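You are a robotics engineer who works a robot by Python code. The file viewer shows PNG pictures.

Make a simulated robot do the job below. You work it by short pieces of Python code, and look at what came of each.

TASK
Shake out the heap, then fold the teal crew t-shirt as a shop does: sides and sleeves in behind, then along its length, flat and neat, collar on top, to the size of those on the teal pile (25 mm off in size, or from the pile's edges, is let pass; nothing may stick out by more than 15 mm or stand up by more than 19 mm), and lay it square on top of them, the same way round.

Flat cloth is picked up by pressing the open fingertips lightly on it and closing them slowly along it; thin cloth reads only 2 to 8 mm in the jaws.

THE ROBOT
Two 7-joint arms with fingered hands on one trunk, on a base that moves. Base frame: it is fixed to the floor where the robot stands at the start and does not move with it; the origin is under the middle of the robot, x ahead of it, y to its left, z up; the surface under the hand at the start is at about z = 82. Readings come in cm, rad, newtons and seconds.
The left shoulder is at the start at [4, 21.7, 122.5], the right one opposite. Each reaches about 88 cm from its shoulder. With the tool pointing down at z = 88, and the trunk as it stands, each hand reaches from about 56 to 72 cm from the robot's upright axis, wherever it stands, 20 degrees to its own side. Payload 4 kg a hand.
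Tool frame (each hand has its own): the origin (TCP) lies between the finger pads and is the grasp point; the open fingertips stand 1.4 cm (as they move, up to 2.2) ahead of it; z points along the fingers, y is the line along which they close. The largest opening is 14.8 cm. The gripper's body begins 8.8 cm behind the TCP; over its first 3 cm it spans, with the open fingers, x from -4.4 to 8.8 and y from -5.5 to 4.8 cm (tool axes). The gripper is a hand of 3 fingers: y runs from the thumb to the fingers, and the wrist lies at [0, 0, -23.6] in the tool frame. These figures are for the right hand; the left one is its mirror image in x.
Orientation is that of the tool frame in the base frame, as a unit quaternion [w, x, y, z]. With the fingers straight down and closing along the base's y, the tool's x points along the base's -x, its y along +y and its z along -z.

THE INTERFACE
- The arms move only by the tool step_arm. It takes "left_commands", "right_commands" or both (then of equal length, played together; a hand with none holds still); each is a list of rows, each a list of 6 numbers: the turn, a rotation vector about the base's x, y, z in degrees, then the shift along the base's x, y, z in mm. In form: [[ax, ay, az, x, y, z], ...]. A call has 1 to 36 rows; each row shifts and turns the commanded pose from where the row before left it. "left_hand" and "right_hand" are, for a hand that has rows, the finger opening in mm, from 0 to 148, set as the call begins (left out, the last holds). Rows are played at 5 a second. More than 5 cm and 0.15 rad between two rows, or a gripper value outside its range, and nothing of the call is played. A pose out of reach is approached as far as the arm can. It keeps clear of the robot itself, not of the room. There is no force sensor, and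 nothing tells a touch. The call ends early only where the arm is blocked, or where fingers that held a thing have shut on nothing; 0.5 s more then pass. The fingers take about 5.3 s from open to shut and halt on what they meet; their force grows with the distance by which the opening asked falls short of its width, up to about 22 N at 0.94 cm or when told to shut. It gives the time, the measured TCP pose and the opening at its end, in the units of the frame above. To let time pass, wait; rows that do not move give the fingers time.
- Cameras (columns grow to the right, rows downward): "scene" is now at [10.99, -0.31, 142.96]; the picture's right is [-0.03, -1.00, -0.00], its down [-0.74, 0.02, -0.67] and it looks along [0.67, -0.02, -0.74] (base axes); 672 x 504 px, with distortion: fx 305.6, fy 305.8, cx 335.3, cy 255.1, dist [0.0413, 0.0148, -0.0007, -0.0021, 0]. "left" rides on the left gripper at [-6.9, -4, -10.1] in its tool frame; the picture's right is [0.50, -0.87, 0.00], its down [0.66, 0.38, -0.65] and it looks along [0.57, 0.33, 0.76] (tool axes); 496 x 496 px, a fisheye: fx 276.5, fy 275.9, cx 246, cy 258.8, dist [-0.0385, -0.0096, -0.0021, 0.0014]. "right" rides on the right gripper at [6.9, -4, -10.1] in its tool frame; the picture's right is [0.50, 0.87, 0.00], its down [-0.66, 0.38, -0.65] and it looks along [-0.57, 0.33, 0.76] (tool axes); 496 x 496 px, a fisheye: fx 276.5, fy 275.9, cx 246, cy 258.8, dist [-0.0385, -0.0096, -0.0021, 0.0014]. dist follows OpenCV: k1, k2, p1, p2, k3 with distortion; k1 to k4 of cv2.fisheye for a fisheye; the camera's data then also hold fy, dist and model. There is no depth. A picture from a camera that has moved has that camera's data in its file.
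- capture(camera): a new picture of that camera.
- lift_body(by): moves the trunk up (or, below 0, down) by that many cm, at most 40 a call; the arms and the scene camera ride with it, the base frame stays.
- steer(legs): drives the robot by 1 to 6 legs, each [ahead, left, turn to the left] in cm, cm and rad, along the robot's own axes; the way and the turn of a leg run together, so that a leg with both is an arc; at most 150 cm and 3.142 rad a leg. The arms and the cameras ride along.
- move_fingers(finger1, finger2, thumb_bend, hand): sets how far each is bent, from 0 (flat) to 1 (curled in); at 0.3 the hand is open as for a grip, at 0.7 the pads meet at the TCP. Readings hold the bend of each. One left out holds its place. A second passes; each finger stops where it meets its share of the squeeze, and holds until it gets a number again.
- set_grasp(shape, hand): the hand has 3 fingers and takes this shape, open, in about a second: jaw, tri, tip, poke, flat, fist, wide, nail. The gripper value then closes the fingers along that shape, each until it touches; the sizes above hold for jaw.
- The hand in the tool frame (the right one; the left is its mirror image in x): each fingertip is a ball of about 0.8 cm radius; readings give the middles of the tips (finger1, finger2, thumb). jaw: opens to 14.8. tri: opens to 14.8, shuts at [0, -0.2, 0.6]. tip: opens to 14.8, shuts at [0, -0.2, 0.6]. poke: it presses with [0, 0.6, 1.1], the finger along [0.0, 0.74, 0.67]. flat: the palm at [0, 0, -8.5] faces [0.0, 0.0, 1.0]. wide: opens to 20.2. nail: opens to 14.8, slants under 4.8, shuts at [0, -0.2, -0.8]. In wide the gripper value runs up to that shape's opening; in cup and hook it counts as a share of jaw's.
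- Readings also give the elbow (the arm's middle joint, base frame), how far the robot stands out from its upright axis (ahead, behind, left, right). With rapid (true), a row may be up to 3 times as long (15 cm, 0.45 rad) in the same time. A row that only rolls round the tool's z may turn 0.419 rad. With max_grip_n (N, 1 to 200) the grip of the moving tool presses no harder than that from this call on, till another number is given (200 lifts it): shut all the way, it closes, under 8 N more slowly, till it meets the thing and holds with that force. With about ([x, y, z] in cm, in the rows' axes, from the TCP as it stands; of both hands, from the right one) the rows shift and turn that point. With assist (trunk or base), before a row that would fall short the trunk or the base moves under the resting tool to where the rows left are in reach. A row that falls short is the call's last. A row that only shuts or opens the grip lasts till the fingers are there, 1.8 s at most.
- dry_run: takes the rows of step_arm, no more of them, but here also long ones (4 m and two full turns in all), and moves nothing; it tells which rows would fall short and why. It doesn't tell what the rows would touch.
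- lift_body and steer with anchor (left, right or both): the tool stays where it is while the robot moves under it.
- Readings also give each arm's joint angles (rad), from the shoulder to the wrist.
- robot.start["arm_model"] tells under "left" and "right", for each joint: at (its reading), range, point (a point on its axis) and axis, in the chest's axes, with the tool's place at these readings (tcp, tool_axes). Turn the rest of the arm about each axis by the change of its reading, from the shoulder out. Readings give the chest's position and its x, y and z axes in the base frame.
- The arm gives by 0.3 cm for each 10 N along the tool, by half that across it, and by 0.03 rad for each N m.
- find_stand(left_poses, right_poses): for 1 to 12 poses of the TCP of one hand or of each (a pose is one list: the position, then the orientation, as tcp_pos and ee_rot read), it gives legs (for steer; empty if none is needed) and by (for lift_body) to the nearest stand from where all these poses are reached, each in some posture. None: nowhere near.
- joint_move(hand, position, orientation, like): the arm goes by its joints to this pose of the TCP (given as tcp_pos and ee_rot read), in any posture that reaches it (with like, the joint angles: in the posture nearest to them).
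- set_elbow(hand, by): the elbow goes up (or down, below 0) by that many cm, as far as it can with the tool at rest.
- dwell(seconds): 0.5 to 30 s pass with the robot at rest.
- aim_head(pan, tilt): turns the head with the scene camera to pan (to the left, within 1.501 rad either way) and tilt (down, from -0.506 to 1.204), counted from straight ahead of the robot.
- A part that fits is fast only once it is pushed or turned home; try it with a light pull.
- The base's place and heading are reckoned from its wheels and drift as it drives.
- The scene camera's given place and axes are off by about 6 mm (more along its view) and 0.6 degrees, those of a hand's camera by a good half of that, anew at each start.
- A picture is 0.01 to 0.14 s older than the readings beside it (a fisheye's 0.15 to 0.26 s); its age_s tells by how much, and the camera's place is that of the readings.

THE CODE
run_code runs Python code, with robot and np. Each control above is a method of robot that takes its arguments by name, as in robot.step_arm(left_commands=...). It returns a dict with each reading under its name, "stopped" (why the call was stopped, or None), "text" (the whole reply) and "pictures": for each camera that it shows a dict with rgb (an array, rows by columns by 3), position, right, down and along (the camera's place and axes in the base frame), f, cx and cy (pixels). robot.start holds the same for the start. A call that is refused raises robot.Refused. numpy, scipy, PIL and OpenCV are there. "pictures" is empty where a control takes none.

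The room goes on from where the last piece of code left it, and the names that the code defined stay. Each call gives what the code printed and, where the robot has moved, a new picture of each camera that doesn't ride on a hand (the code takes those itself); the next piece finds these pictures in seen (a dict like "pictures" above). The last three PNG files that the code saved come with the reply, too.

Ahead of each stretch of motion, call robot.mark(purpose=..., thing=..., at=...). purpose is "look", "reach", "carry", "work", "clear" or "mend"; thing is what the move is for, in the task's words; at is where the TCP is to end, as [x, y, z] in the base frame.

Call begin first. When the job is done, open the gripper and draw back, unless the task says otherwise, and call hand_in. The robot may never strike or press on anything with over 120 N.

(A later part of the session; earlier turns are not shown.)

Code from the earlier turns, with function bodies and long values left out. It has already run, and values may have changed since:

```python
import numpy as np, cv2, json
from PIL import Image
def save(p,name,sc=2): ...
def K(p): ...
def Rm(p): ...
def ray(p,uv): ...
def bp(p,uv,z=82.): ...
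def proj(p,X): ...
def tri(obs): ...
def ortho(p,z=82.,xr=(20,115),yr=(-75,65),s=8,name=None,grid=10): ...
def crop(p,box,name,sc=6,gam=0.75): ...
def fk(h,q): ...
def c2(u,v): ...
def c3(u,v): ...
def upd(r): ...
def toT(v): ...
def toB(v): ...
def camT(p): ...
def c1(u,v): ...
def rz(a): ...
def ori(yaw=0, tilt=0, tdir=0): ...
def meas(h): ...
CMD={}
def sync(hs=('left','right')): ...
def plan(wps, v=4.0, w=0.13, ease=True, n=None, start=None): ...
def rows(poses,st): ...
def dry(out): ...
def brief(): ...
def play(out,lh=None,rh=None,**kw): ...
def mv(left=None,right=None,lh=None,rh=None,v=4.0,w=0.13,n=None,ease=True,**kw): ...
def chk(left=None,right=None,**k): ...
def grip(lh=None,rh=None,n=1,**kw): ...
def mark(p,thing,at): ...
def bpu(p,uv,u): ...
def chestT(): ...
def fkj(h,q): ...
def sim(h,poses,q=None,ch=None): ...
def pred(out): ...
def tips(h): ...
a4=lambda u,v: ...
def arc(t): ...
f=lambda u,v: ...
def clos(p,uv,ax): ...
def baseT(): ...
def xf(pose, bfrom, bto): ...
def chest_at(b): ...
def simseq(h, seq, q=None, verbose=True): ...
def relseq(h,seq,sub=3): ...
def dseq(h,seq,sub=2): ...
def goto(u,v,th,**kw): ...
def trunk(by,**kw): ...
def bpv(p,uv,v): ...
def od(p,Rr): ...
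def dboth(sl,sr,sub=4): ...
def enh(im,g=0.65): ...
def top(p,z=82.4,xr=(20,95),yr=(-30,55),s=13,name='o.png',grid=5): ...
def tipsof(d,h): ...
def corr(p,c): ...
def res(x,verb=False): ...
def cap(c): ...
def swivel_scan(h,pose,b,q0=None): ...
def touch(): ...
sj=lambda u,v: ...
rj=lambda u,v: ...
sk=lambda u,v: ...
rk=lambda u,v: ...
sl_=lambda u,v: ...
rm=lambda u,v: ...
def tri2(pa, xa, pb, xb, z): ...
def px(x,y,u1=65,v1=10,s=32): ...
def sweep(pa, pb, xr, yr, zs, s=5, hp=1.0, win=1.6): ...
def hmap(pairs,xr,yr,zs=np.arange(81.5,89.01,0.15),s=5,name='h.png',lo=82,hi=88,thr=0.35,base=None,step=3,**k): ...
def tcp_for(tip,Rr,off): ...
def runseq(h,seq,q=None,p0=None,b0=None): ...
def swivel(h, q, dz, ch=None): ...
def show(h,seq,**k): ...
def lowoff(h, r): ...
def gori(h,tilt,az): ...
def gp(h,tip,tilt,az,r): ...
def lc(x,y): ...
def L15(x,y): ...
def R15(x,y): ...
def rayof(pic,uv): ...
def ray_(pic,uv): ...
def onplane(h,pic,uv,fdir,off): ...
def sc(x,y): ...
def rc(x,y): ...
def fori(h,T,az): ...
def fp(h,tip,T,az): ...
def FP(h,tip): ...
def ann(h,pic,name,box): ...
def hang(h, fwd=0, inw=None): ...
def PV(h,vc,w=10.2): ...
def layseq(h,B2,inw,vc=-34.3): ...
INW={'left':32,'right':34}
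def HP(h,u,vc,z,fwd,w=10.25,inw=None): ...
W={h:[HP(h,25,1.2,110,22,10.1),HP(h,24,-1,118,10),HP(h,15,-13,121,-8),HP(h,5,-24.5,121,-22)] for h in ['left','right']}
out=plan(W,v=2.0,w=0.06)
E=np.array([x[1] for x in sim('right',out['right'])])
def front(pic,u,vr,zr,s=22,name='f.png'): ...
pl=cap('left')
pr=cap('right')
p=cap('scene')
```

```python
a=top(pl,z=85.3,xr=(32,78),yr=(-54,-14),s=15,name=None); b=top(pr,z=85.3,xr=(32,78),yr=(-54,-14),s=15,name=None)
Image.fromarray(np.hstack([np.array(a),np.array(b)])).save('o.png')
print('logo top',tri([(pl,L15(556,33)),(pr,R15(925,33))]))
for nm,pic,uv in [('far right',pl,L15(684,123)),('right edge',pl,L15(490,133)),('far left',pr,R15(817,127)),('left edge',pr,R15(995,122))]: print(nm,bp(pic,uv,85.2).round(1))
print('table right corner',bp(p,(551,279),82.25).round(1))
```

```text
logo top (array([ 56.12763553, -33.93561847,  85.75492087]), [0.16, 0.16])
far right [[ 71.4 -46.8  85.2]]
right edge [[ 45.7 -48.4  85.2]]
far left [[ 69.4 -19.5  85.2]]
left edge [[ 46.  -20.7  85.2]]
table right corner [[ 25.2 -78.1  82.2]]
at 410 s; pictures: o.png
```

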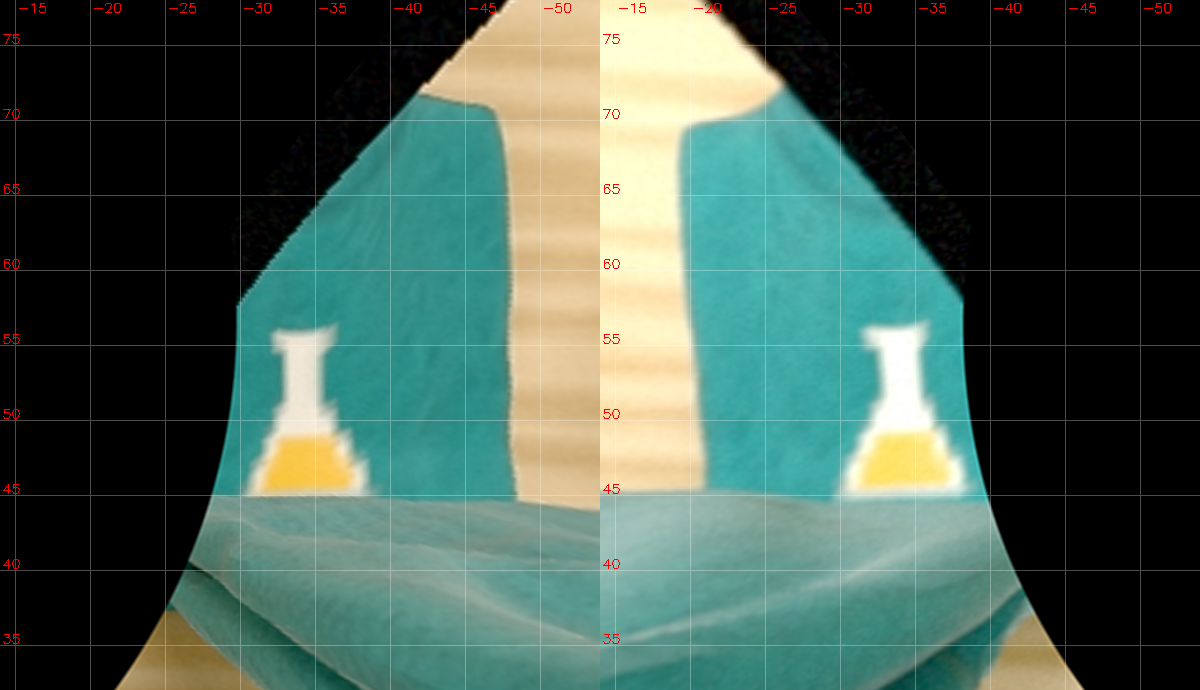

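```python
TH=2.8
def LP(h,u,z,fwd,w=10.25,inw=None,dv=0):
    c=np.array([u,-34.3+(u-38)*np.tan(np.radians(TH))+dv,z]); s=1 if h=='left' else -1
    return (c+rz(TH)@np.array([0,s*w,0]), rz(TH)@hang(h,fwd,INW[h] if inw is None else inw))
def laypath(h,i0=None):
    return [LP(h,40,117,-31,inw=i0),LP(h,38.8,113.4,-35,inw=i0),LP(h,42.5,111.5,-33,inw=i0),LP(h,49,107,-28),LP(h,55,101.5,-20),LP(h,60,95.5,-11),LP(h,63.5,90.5,-3),LP(h,65.8,87.6,2)]
B=baseT()
for i0 in [None,26]:
    print(i0); show('right',[(x,B) for x in laypath('right',i0)])
show('left',[(x,B) for x in laypath('left')])
```

```text
None
r [ 41. -44. 117.] [  1. -19.  -0.] e [ 26. -69. 130.] maxv -67.7 q [ 2.11  0.95 -1.93  1.52 -1.26  2.2   0.  ] q2min 0.9 q4 1.41 1.52 q5 -1.29 err 0.0
r [ 39. -44. 113.] [  1. -19.  -0.] e [ 26. -69. 128.] maxv -68.8 q [ 2.04  0.97 -1.95  1.58 -1.24  2.14  0.03] q2min 0.95 q4 1.53 1.58 q5 -1.26 err 0.0
r [ 43. -44. 112.] [  1. -19.  -0.] e [ 28. -68. 128.] maxv -67.6 q [ 1.99  0.9  -1.96  1.45 -1.26  2.13 -0.06] q2min 0.9 q4 1.45 1.57 q5 -1.26 err 0.0
r [ 50. -44. 107.] [  1. -19.  -0.] e [ 32. -64. 126.] maxv -64.1 q [ 1.87  0.77 -1.97  1.2  -1.29  2.09 -0.22] q2min 0.77 q4 1.2 1.42 q5 -1.29 err 0.0
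r [ 56. -44. 102.] [  1. -19.  -0.] e [ 35. -61. 123.] maxv -61.0 q [ 1.75  0.66 -1.95  0.97 -1.3   1.98 -0.36] q2min 0.66 q4 0.97 1.18 q5 -1.3 err 0.0
r [ 61. -43.  96.] [  1. -19.  -0.] e [ 37. -58. 119.] maxv -58.2 q [ 1.61  0.58 -1.9   0.78 -1.28  1.82 -0.47] q2min 0.58 q4 0.78 0.96 q5 -1.3 err 0.0
r [ 64. -43.  90.] [  1. -19.  -0.] e [ 38. -56. 116.] maxv -56.0 q [ 1.5   0.51 -1.85  0.62 -1.26  1.68 -0.57] q2min 0.51 q4 0.62 0.76 q5 -1.28 err 0.0
r [ 66. -43.  88.] [  1. -19.  -0.] e [ 39. -53. 113.] maxv -53.1 q [ 1.43  0.42 -1.81  0.42 -1.23  1.65 -0.7 ] q2min 0.42 q4 0.42 0.61 q5 -1.25 err 0.0
26
r [ 41. -44. 117.] [  1. -19.  -0.] e [ 27. -67. 132.] maxv -66.9 q [ 2.15  0.87 -1.98  1.51 -1.36  2.28 -0.06] q2min 0.87 q4 1.41 1.51 q5 -1.36 err 0.0
r [ 39. -44. 113.] [  1. -19.  -0.] e [ 27. -68. 130.] maxv -67.0 q [ 2.08  0.9  -1.99  1.57 -1.34  2.23 -0.02] q2min 0.88 q4 1.52 1.57 q5 -1.36 err 0.0
r [ 43. -44. 112.] [  1. -19.  -0.] e [ 30. -66. 129.] maxv -65.8 q [ 2.03  0.83 -2.    1.44 -1.36  2.21 -0.1 ] q2min 0.83 q4 1.44 1.56 q5 -1.36 err 0.0
r [ 50. -44. 107.] [  1. -19.  -0.] e [ 32. -64. 126.] maxv -64.2 q [ 1.87  0.77 -1.96  1.2  -1.3   2.09 -0.22] q2min 0.77 q4 1.2 1.42 q5 -1.36 err 0.0
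r [ 56. -44. 102.] [  1. -19.  -0.] e [ 35. -61. 123.] maxv -61.0 q [ 1.74  0.66 -1.94  0.97 -1.31  1.98 -0.36] q2min 0.66 q4 0.97 1.18 q5 -1.31 err 0.0
r [ 61. -43.  96.] [  1. -19.  -0.] e [ 37. -58. 119.] maxv -58.3 q [ 1.61  0.58 -1.89  0.78 -1.29  1.82 -0.47] q2min 0.58 q4 0.78 0.96 q5 -1.31 err 0.0
r [ 64. -43.  90.] [  1. -19.  -0.] e [ 38. -56. 116.] maxv -56.0 q [ 1.5   0.51 -1.84  0.62 -1.27  1.68 -0.57] q2min 0.51 q4 0.62 0.76 q5 -1.29 err 0.0
r [ 66. -43.  88.] [  1. -19.  -0.] e [ 39. -53. 113.] maxv -53.1 q [ 1.43  0.42 -1.81  0.42 -1.24  1.65 -0.7 ] q2min 0.42 q4 0.42 0.61 q5 -1.26 err 0.0
l [ 39. -24. 117.] [  1. -19.  -0.] e [ 41.   7. 114.] maxv 6.5 q [ 1.37  0.16 -0.69  1.65 -2.04  2.32  0.99] q2min 0.16 q4 1.44 1.65 q5 -2.05 err 0.0
l [ 38. -24. 113.] [  1. -19.  -0.] e [ 40.   7. 110.] maxv 6.7 q [ 1.26  0.16 -0.69  1.71 -2.05  2.3   1.02] q2min 0.16 q4 1.65 1.71 q5 -2.05 err 0.0
l [ 42. -24. 112.] [  1. -19.  -0.] e [ 41.   7. 111.] maxv 7.4 q [ 1.28  0.19 -0.76  1.58 -2.06  2.28  0.87] q2min 0.17 q4 1.58 1.69 q5 -2.06 err 0.0
l [ 48. -24. 107.] [  1. -19.  -0.] e [ 41.   8. 111.] maxv 7.7 q [ 1.31  0.2  -0.87  1.36 -2.11  2.21  0.61] q2min 0.19 q4 1.36 1.56 q5 -2.11 err 0.0
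l [ 54. -23. 102.] [  1. -19.  -0.] e [ 41.   7. 111.] maxv 7.5 q [ 1.3   0.18 -0.94  1.17 -2.17  2.08  0.41] q2min 0.18 q4 1.17 1.34 q5 -2.17 err 0.0
l [ 59. -23.  96.] [  1. -19.  -0.] e [ 40.   5. 109.] maxv 6.6 q [ 1.25  0.14 -0.96  1.03 -2.24  1.9   0.27] q2min 0.14 q4 1.03 1.16 q5 -2.24 err 0.0
l [ 63. -23.  90.] [  1. -19.  -0.] e [ 40.   4. 107.] maxv 5.3 q [ 1.19  0.11 -0.95  0.93 -2.29  1.72  0.19] q2min 0.11 q4 0.93 1.02 q5 -2.29 err 0.0
l [ 65. -23.  88.] [  1. -19.  -0.] e [ 40.   3. 106.] maxv 4.1 q [ 1.17  0.08 -0.94  0.84 -2.31  1.6   0.12] q2min 0.08 q4 0.84 0.92 q5 -2.31 err 0.0
at 410 s; pictures: none, as the robot has not moved
```

```python
PL=laypath('left'); PR=laypath('right',30)
mark('carry','folded teal t-shirt (lay it on the pile)',(66,-23,88))
mv(left=PL[:4],right=PR[:4],v=1.2,w=0.05)
touch(); brief()
pl=cap('left'); pr=cap('right'); p=cap('scene')
Image.fromarray(np.hstack([pl['rgb'],pr['rgb']])).resize((1488,744)).save('lr.png')
top(p,z=86,xr=(25,75),yr=(-60,-10),s=19,name='o.png')
```

```text
left cmd z 107.00 err [-0.    0.    0.03] tips [[-0.75, 1.02, 0.68], [0.71, 1.15, 0.71], [0.02, -1.11, 0.62]] 0.77
right cmd z 107.00 err [-0.06  0.07  0.03] tips [[0.8, 1.0, 0.73], [-0.62, 1.05, 0.67], [-0.01, -1.02, 0.63]] 0.66
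left tcp [ 48.5  -23.52 107.03] err [-0.    0.    0.03] z-axis [-0.37 -0.55 -0.75] w 0.77 elbow [ 41.   8. 112.] q [1.312, 0.209, -0.874, 1.398, -2.091, 2.19, 0.654]
right tcp [ 49.44 -43.93 107.03] err [-0.06  0.07  0.03] z-axis [-0.42  0.54 -0.73] w 0.66 elbow [ 32. -65. 126.] q [1.864, 0.794, -1.927, 1.241, -1.318, 2.086, -0.187]
base [  1.1 -18.8] -0.002 chest z 118.79 t 415.0 stopped None
at 415 s; pictures: scene, lr.png, o.png
```

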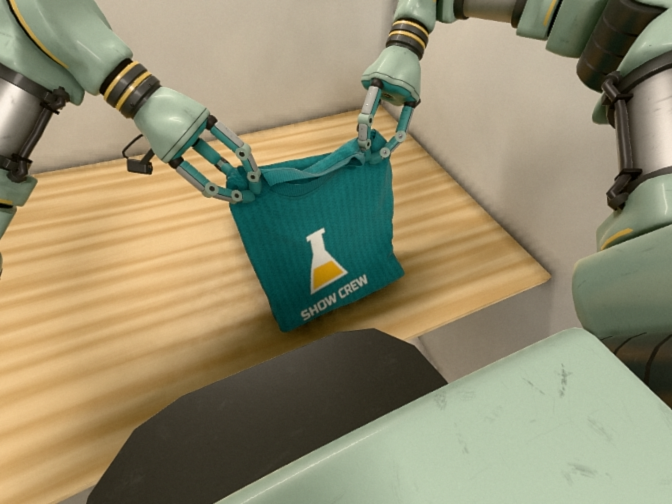

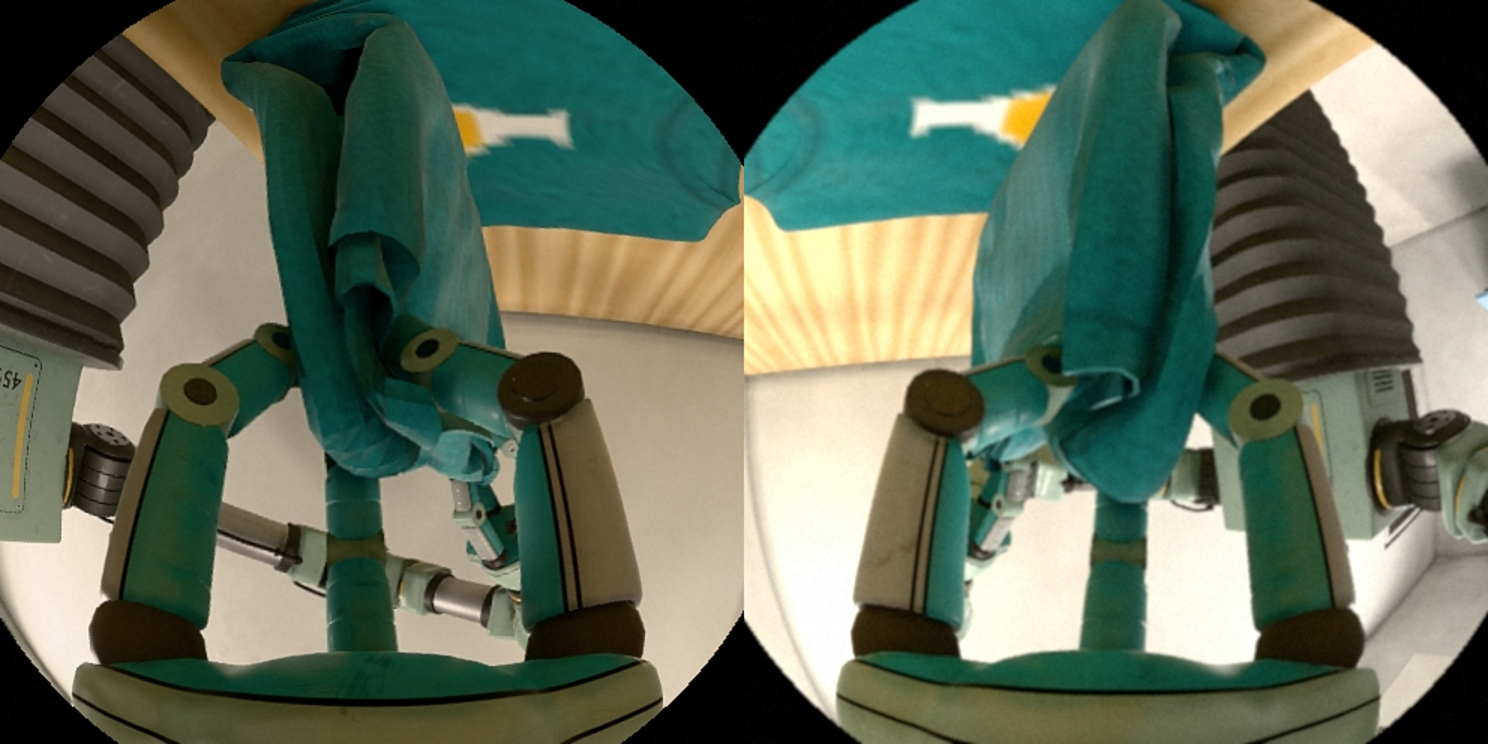

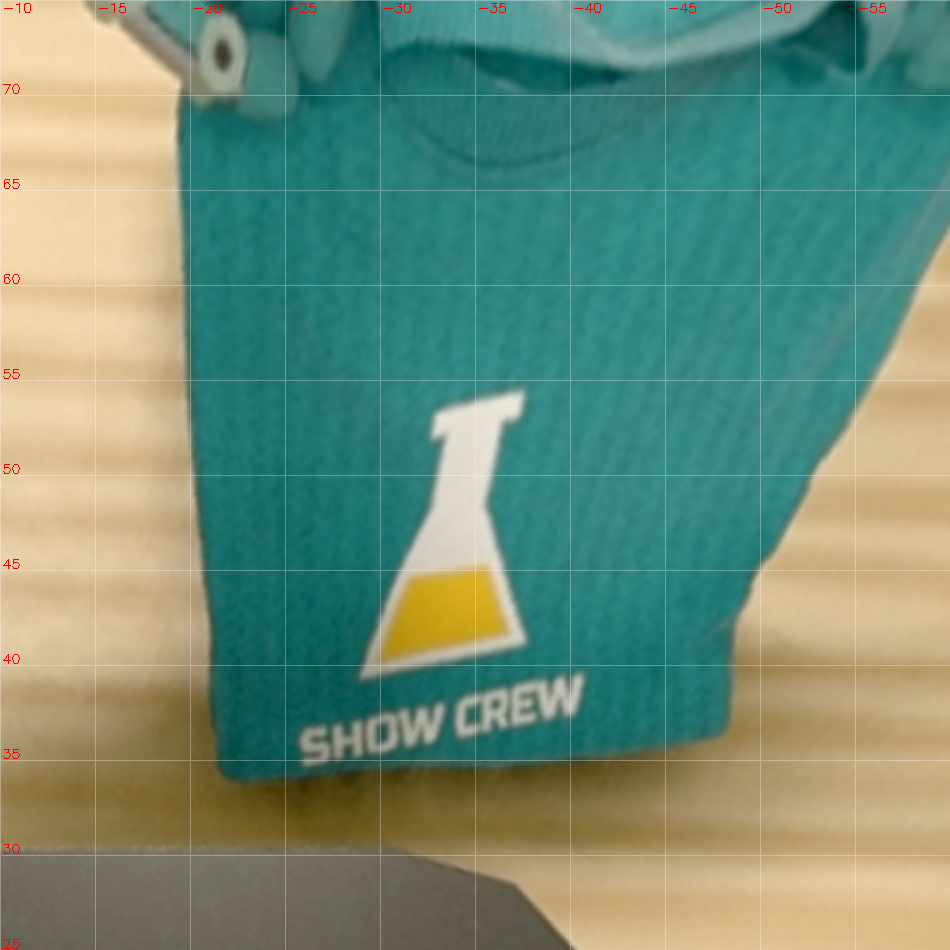

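```python
mv(left=PL[4:6],right=PR[4:6],v=1.2,w=0.05)
touch(); brief()
pl=cap('left'); pr=cap('right'); p=cap('scene')
Image.fromarray(np.hstack([pl['rgb'],pr['rgb']])).resize((1488,744)).save('lr.png')
top(p,z=86.5,xr=(28,78),yr=(-60,-10),s=19,name='o.png')
```

```text
left cmd z 95.50 err [ 0.02  0.06 -0.1 ] tips [[-0.75, 1.02, 0.68], [0.72, 1.09, 0.72], [0.01, -1.0, 0.72]] 0.77
right cmd z 95.50 err [ 0.04 -0.   -0.03] tips [[0.8, 1.0, 0.73], [-0.65, 1.07, 0.7], [-0.01, -1.02, 0.63]] 0.66
left tcp [ 59.52 -22.93  95.4 ] err [ 0.02  0.06 -0.1 ] z-axis [-0.14 -0.54 -0.83] w 0.77 elbow [ 40.   6. 109.] q [1.251, 0.162, -0.974, 1.08, -2.225, 1.89, 0.307]
right tcp [ 60.55 -43.47  95.47] err [ 0.04 -0.   -0.03] z-axis [-0.19  0.55 -0.81] w 0.66 elbow [ 37. -59. 119.] q [1.609, 0.609, -1.848, 0.841, -1.326, 1.805, -0.422]
base [  1.1 -18.8] -0.002 chest z 118.76 t 419.3 stopped None
at 421 s; pictures: scene, lr.png, o.png
```

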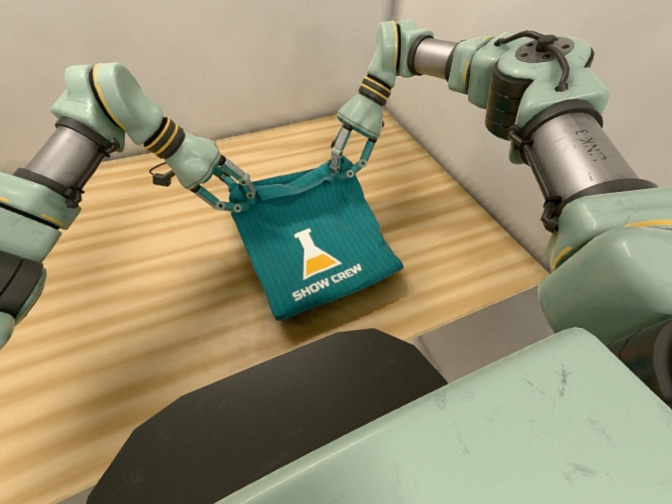

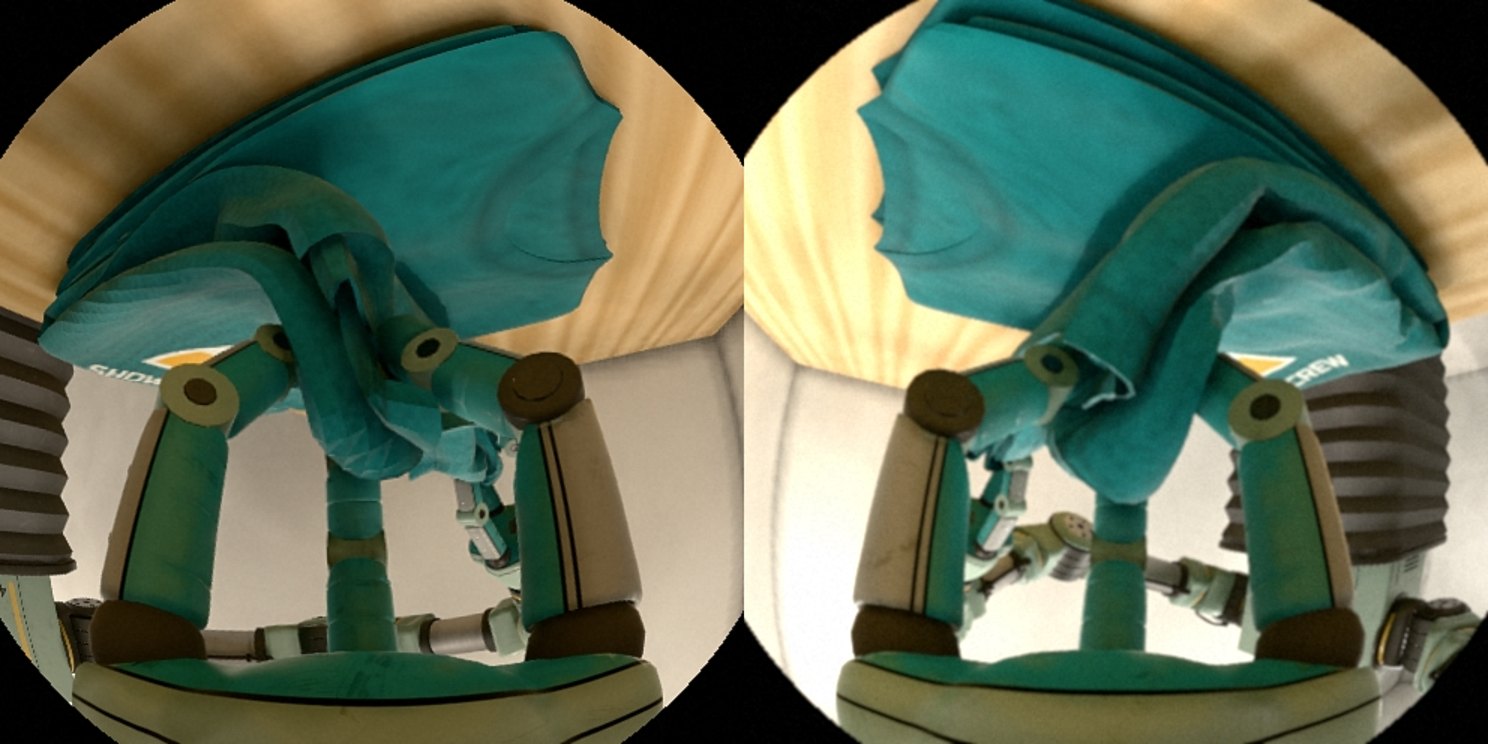

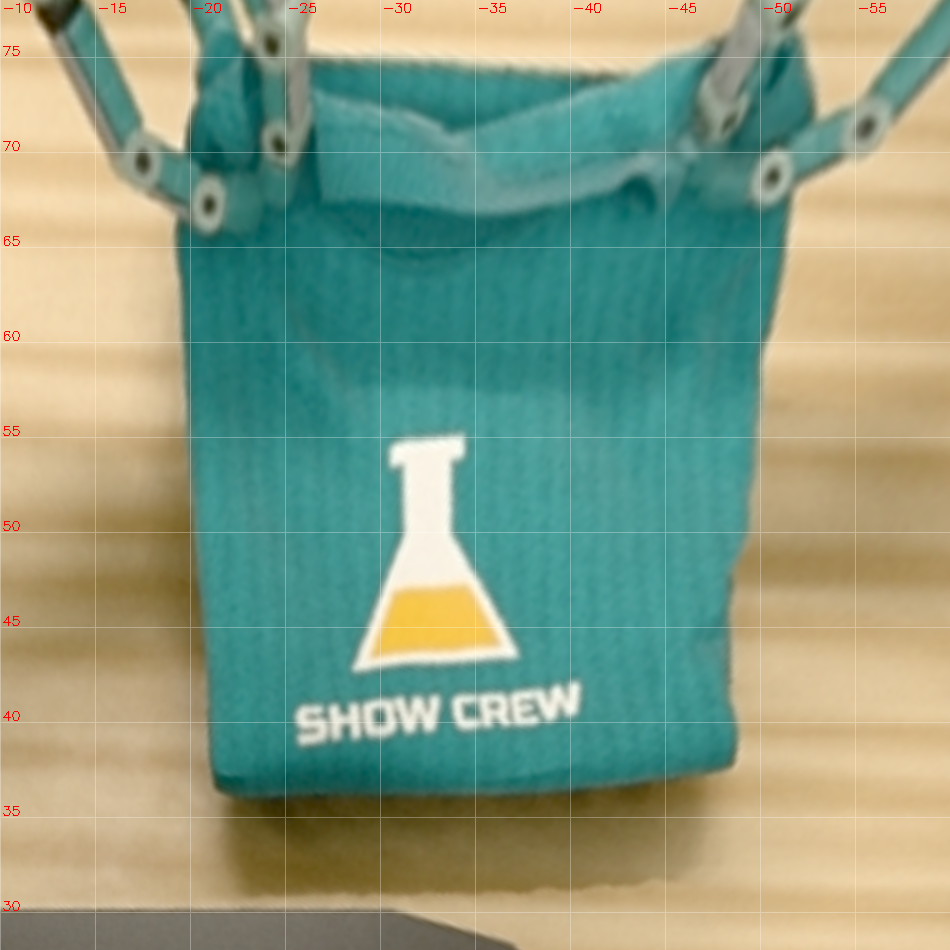

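```python
print('pile far-left',bp(pl,L15(552,33),85.2).round(1),'far-right',bp(pr,R15(923,25),85.2).round(1),'peaks',tri([(pl,L15(622,118)),(pr,R15(875,248))]),tri([(pl,L15(612,256)),(pr,R15(859,110))]))
W={h:[LP(h,63.3,91.3,-4),LP(h,65.4,88.7,0)] for h in ['left','right']}
print(chk(left=W['left'],right=W['right']))
mv(left=W['left'],right=W['right'],v=1.0,w=0.05)
touch(); brief()
pl=cap('left'); pr=cap('right'); p=cap('scene')
Image.fromarray(np.hstack([pl['rgb'],pr['rgb']])).resize((1488,744)).save('lr.png')
top(p,z=87,xr=(30,80),yr=(-60,-10),s=19,name='o.png')
```

```text
pile far-left [[ 69.3 -19.9  85.2]] far-right [[ 71.  -46.3  85.2]] peaks (array([ 72.92087372, -25.86880465,  84.4122156 ]), [0.03, 0.03]) (array([ 73.75495139, -40.20017241,  84.45709876]), [0.03, 0.03])
['every row is in reach']
left cmd z 88.70 err [-0.09  0.06  0.12] tips [[-0.5, 1.06, 0.56], [0.8, 0.95, 0.69], [-0.05, -1.29, 0.64]] 0.88
right cmd z 88.70 err [-0.01 -0.01  0.06] tips [[0.62, 1.09, 0.71], [-0.73, 1.03, 0.69], [-0.01, -1.02, 0.63]] 0.66
left tcp [ 64.81 -22.66  88.82] err [-0.09  0.06  0.12] z-axis [ 0.02 -0.53 -0.85] w 0.88 elbow [ 40.   4. 107.] q [1.192, 0.103, -0.976, 0.885, -2.267, 1.637, 0.161]
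right tcp [ 65.89 -43.2   88.76] err [-0.01 -0.01  0.06] z-axis [-0.03  0.56 -0.83] w 0.66 elbow [ 39. -55. 114.] q [1.452, 0.471, -1.777, 0.525, -1.293, 1.66, -0.63]
base [  1.1 -18.8] -0.002 chest z 118.77 t 423.8 stopped None
at 425 s; pictures: scene, lr.png, o.png
```

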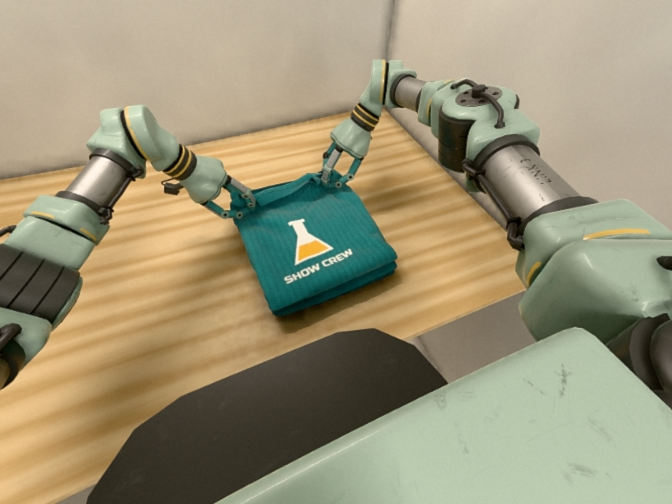

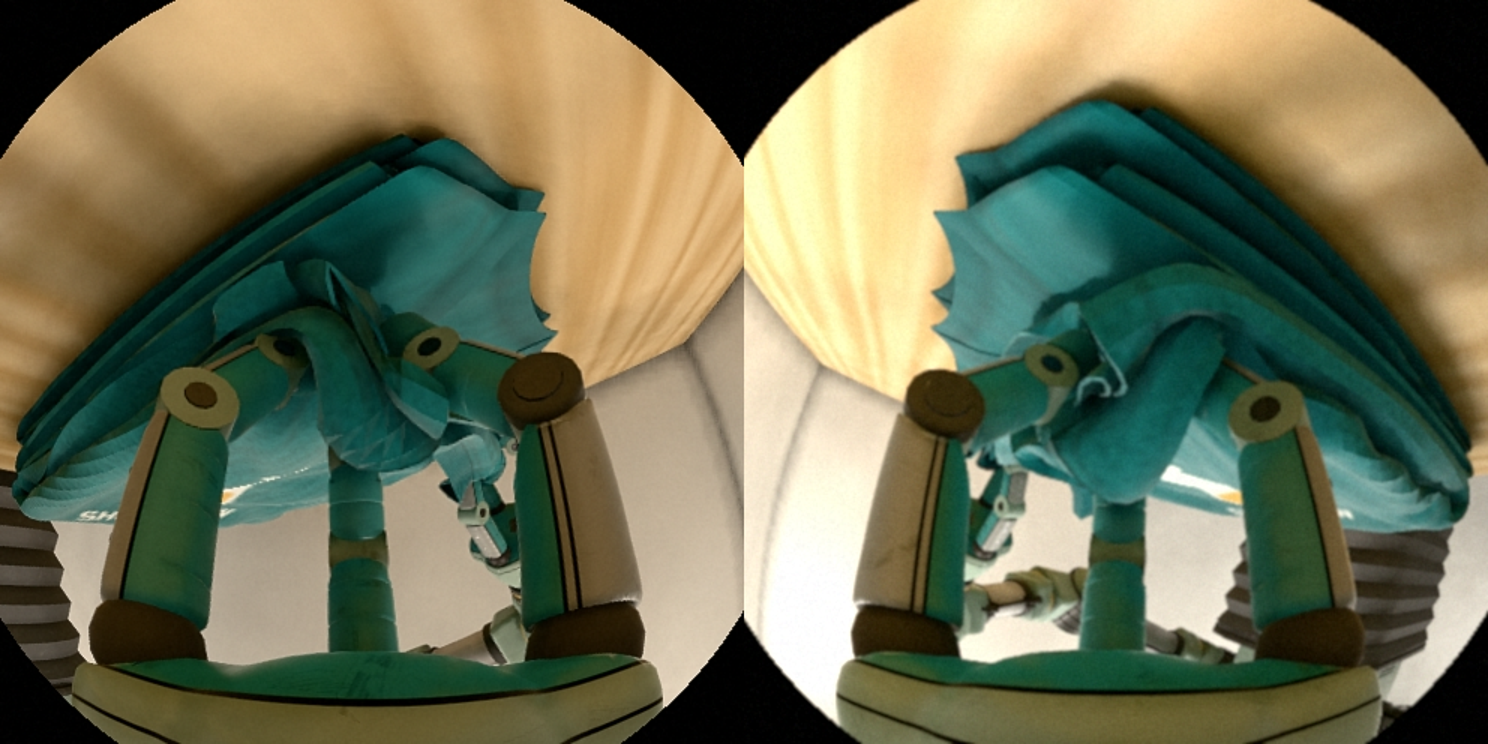

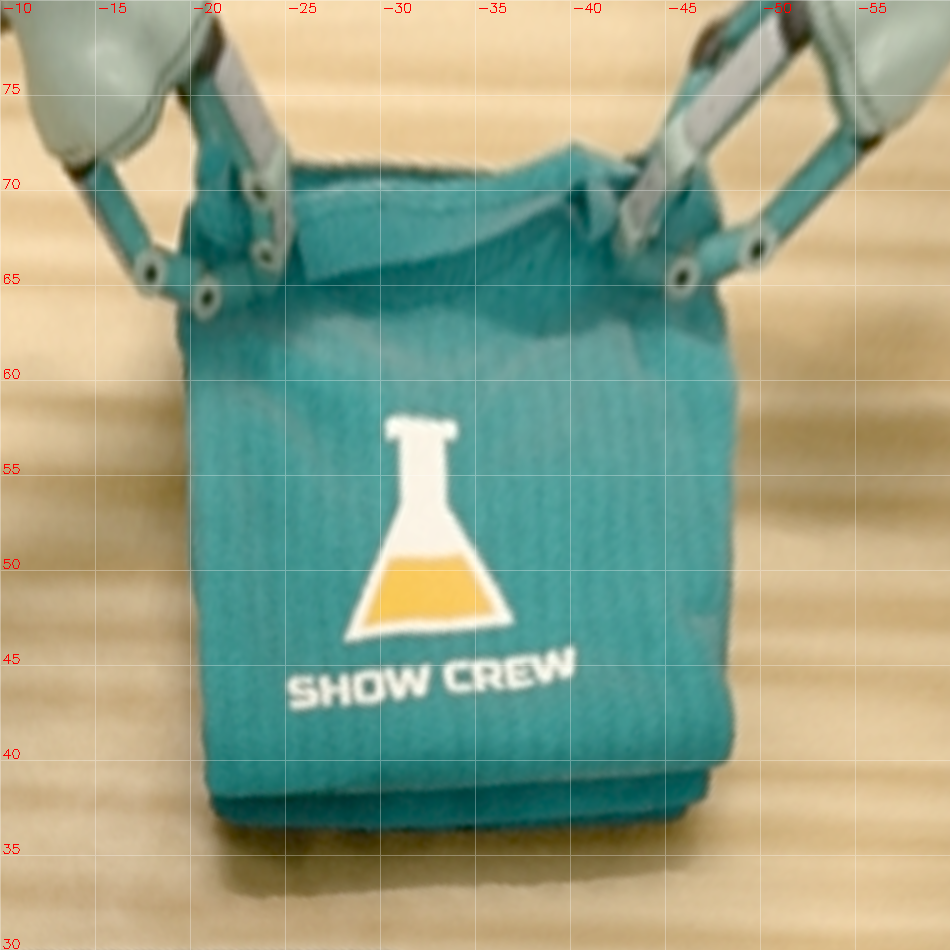

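```python
mark('clear','folded teal t-shirt',(68,-22,92))
upd(robot.move_fingers(thumb_bend=0.25,hand='left'))
upd(robot.move_fingers(thumb_bend=0.25,hand='right'))
touch(); print(tips('left').round(1),tips('right').round(1))
pl=cap('left'); pr=cap('right'); p=cap('scene')
Image.fromarray(np.hstack([pl['rgb'],pr['rgb']])).resize((1488,744)).save('lr.png')
crop(p,(200,140,420,330),'c.png',5.5,0.65)
```

```text
left cmd z 88.70 err [-0.01  0.02 -0.01] tips [[-0.57, 0.41, 0.53], [0.84, 0.31, 0.68], [0.02, -9.2, 0.26]] 8.12
right cmd z 88.70 err [-0.01  0.05  0.05] tips [[0.7, 0.34, 0.59], [-0.68, 0.26, 0.57], [-0.04, -9.23, 0.12]] 8.19
[[ 64.5 -22.5  87.9]
 [ 64.6 -23.8  88.6]
 [ 74.1 -22.4  88.5]] [[ 65.6 -43.4  87.9]
 [ 65.6 -42.3  88.7]
 [ 75.1 -42.6  88.7]]
at 431 s; pictures: scene, lr.png, c.png
```

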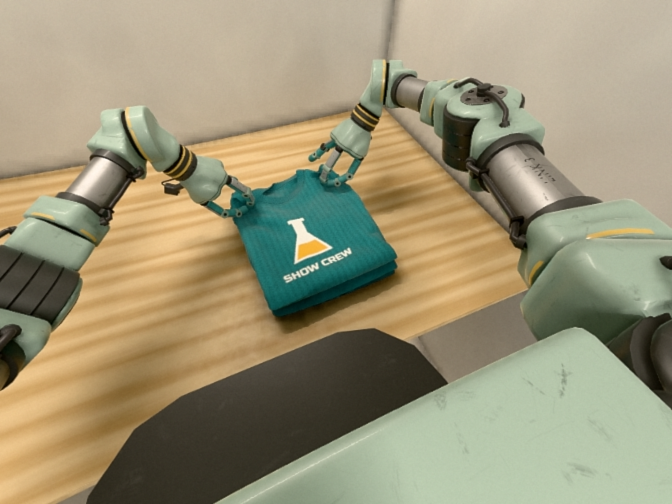

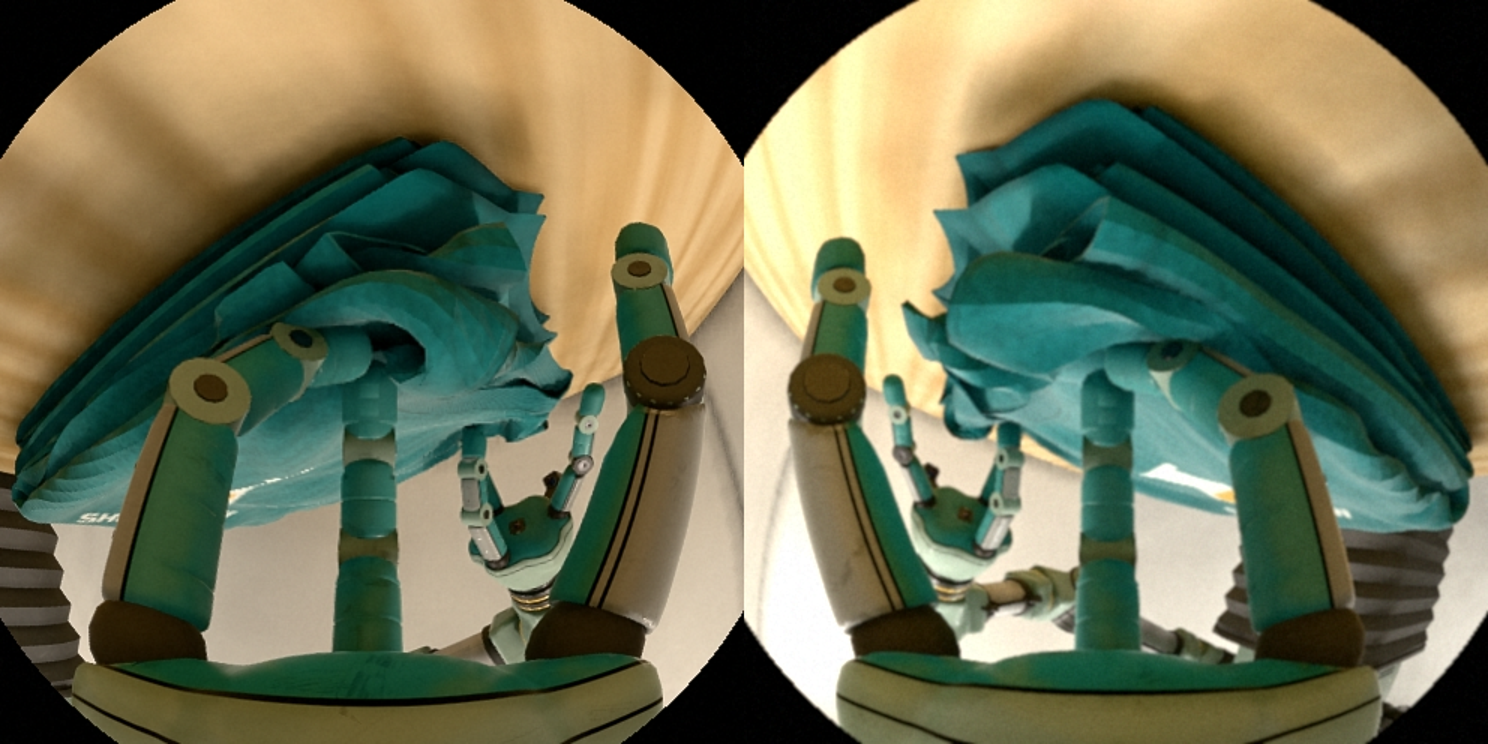

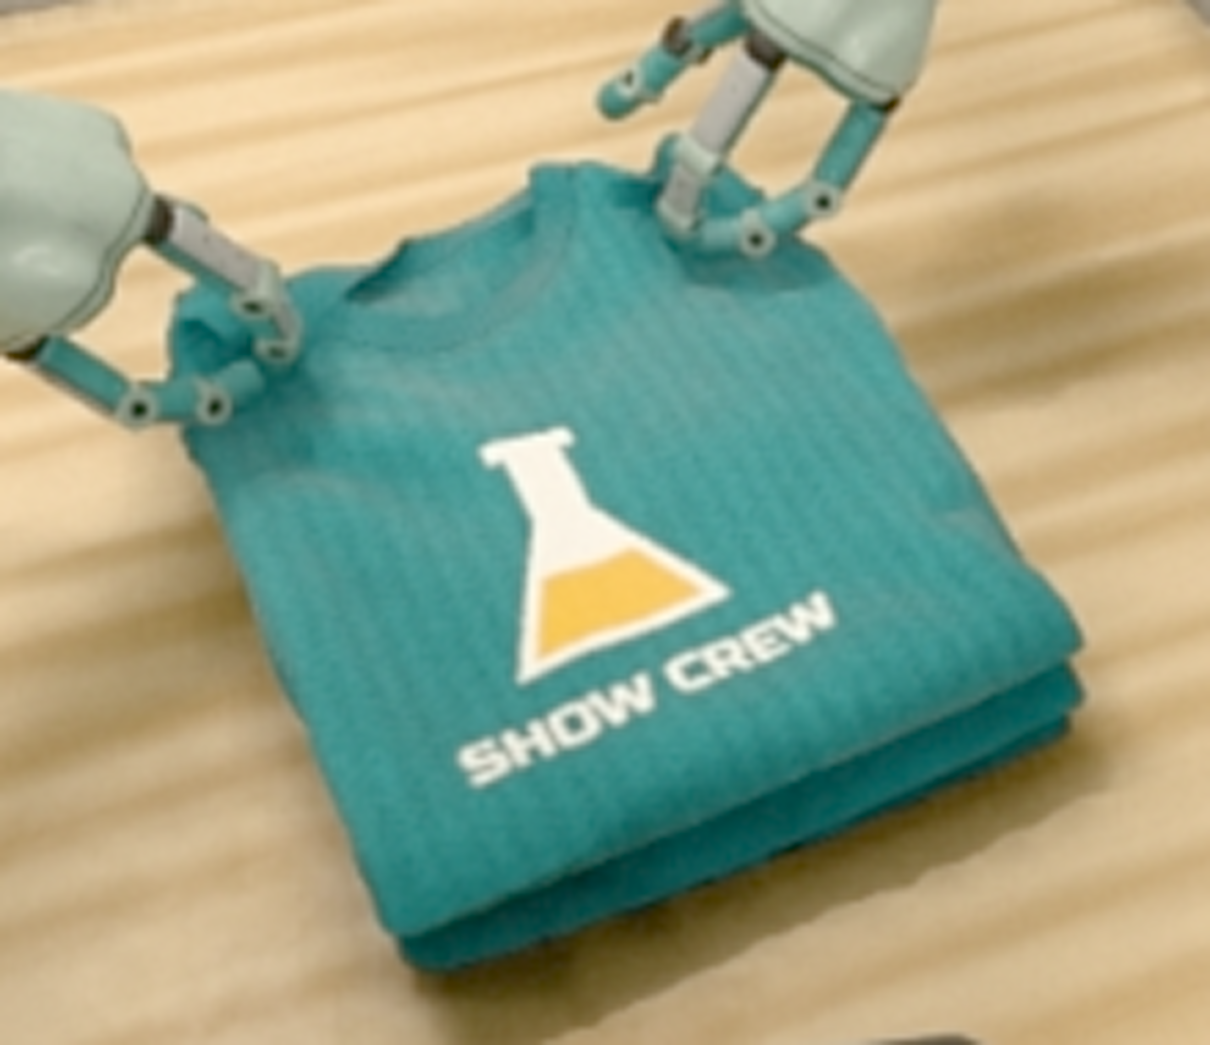

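```python
mark('clear','folded teal t-shirt',(56,-15,101))
W={'left':[((65.3,-22.4,92.5),CMD['left'][1]),((56,-15,101),ori(110))],'right':[((65.9,-43.4,92.5),CMD['right'][1]),((56,-50,101),ori(75))]}
out=plan(W,v=2.5,w=0.1); pred(out); print(np.array([x[1] for x in sim('right',out['right'])])[:,1].min())
mv(left=W['left'],right=W['right'],v=2.5,w=0.1)
touch(); brief()
pl=cap('left'); pr=cap('right'); p=cap('scene')
Image.fromarray(np.hstack([pl['rgb'],pr['rgb']])).resize((1488,744)).save('lr.png')
top(p,z=87.3,xr=(30,80),yr=(-60,-10),s=19,name='o.png')
```

```text
left rows 11 elbow end [ 41.   8. 119.] max v 8.0 min z 108.0 q end [ 1.54  0.23 -1.32  1.36 -2.46  2.26  0.66] qmin [ 1.2  0.1 -1.3  0.8 -2.5  1.6  0.1] qmax [ 1.5  0.2 -1.   1.4 -2.3  2.3  0.7]
right rows 11 elbow end [ 32. -64. 129.] max v -54.0 min z 114.0 q end [ 1.99  0.75 -2.1   1.48 -1.74  1.65  0.38] qmin [ 1.5  0.4 -2.1  0.5 -1.7  1.6 -0.7] qmax [ 2.   0.7 -1.8  1.5 -1.3  1.7  0.4]
-63.569052026509496
left cmd z 101.00 err [-0.03  0.03 -0.02] tips [[-0.68, 0.27, 0.52], [0.71, 0.31, 0.55], [0.02, -9.2, 0.26]] 8.08
right cmd z 101.00 err [-0.02  0.04  0.06] tips [[0.7, 0.34, 0.59], [-0.68, 0.26, 0.57], [-0.04, -9.23, 0.12]] 8.22
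left tcp [ 55.97 -14.97 100.98] err [-0.03  0.03 -0.02] z-axis [-0.  0. -1.] w 8.08 elbow [ 41.   9. 119.] q [1.555, 0.241, -1.34, 1.391, -2.436, 2.244, 0.688]
right tcp [ 55.98 -49.96 101.06] err [-0.02  0.04  0.06] z-axis [ 0. -0. -1.] w 8.22 elbow [ 31. -64. 130.] q [2.028, 0.749, -2.143, 1.51, -1.705, 1.611, 0.414]
base [  1.1 -18.8] -0.002 chest z 118.8 t 435.6 stopped None
at 436 s; pictures: scene, lr.png, o.png
```

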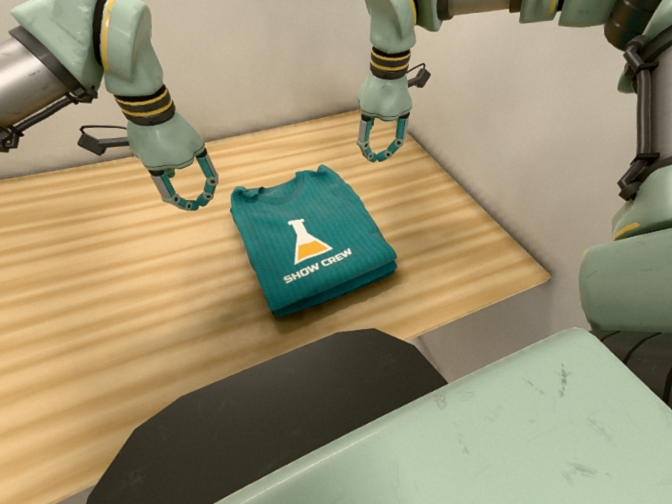

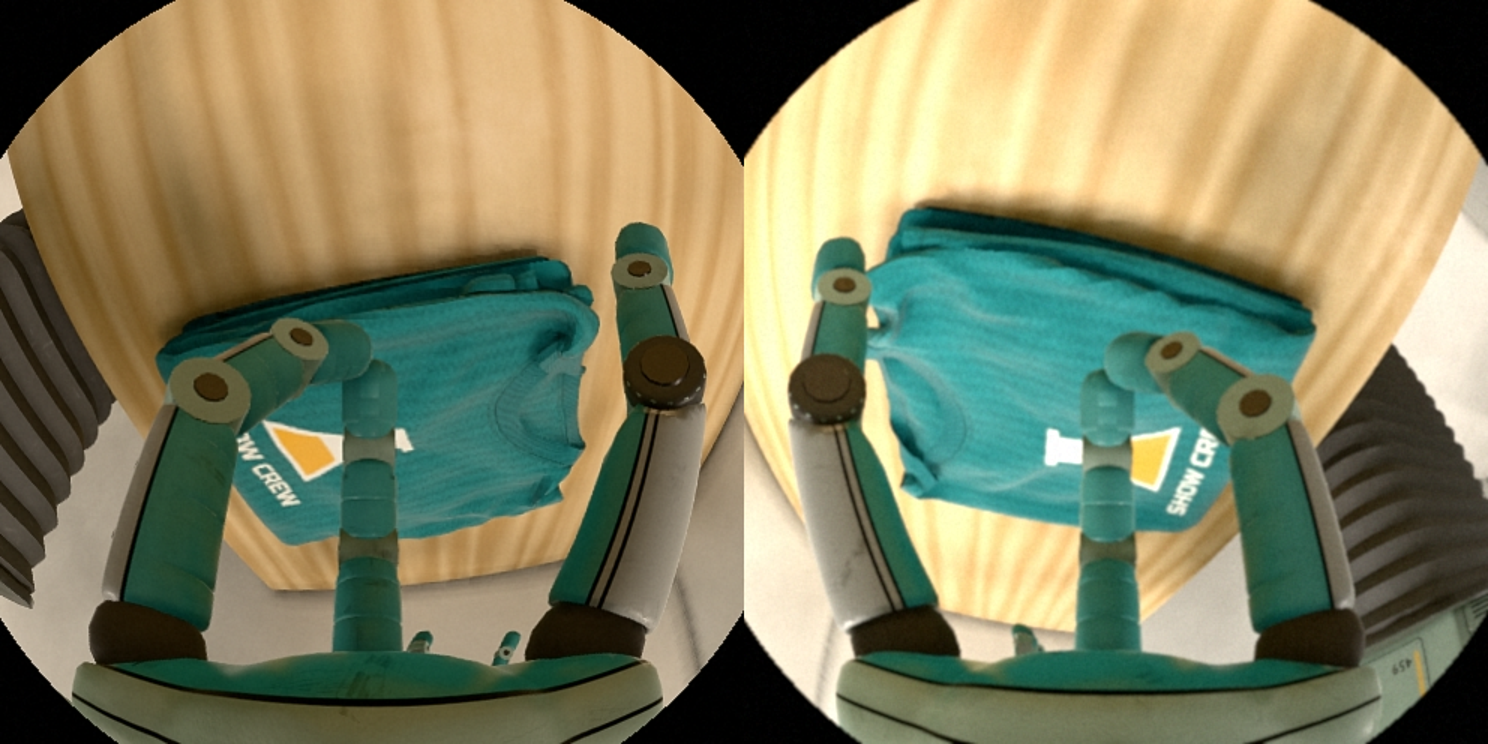

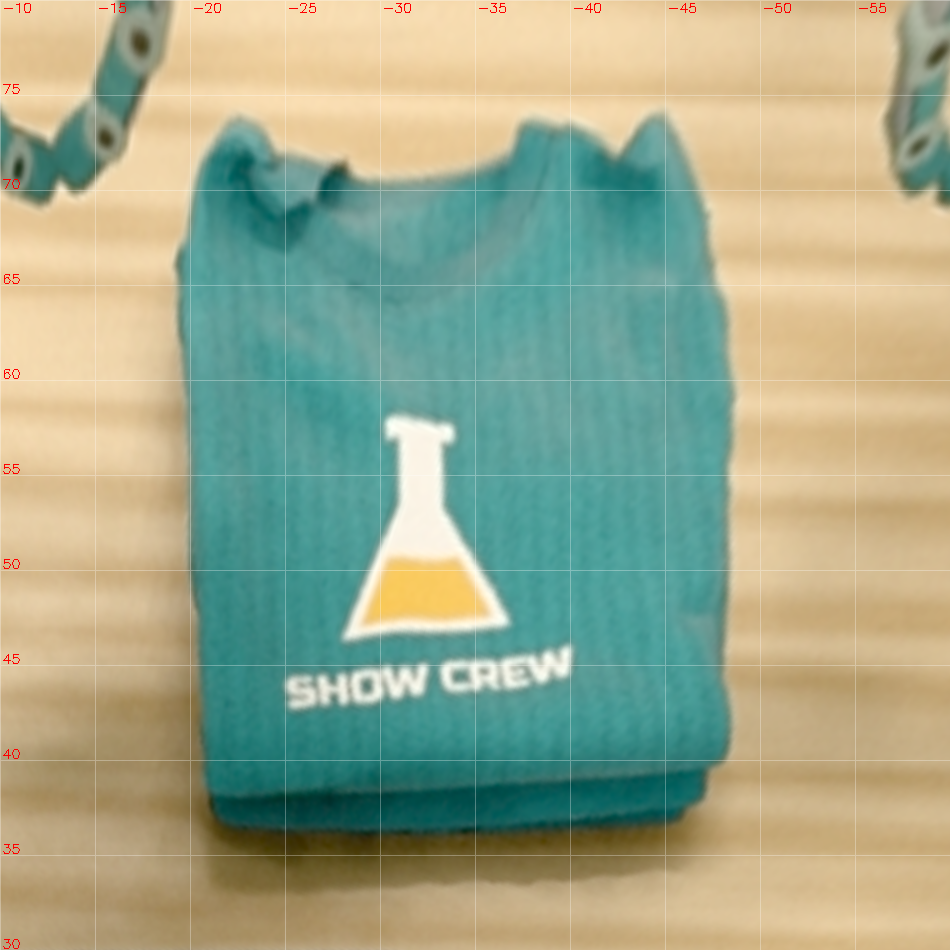

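```python
zs=np.arange(84,93,0.1)
H1,C1=hmap([(pl,pr)],(35,77),(-52,-16),zs,s=6,name='h1.png',lo=85.5,hi=91,step=2,base=p)
H2,C2=hmap([(p,pl),(p,pr),(pl,pr)],(35,77),(-52,-16),zs,s=6,name='h2.png',lo=85.5,hi=91,step=2,base=p,thr=0.25)
a=cv2.resize(((pl['rgb'][160:350,300:420]/255.)**0.7*255).astype(np.uint8),None,fx=5,fy=5,interpolation=cv2.INTER_CUBIC)
b=cv2.resize(((pr['rgb'][150:340,65:185]/255.)**0.9*255).astype(np.uint8),None,fx=5,fy=5,interpolation=cv2.INTER_CUBIC)
Image.fromarray(np.hstack([a,b])).save('c.png')
```

```text
at 436 s; pictures: h1.png, h2.png, c.png
```

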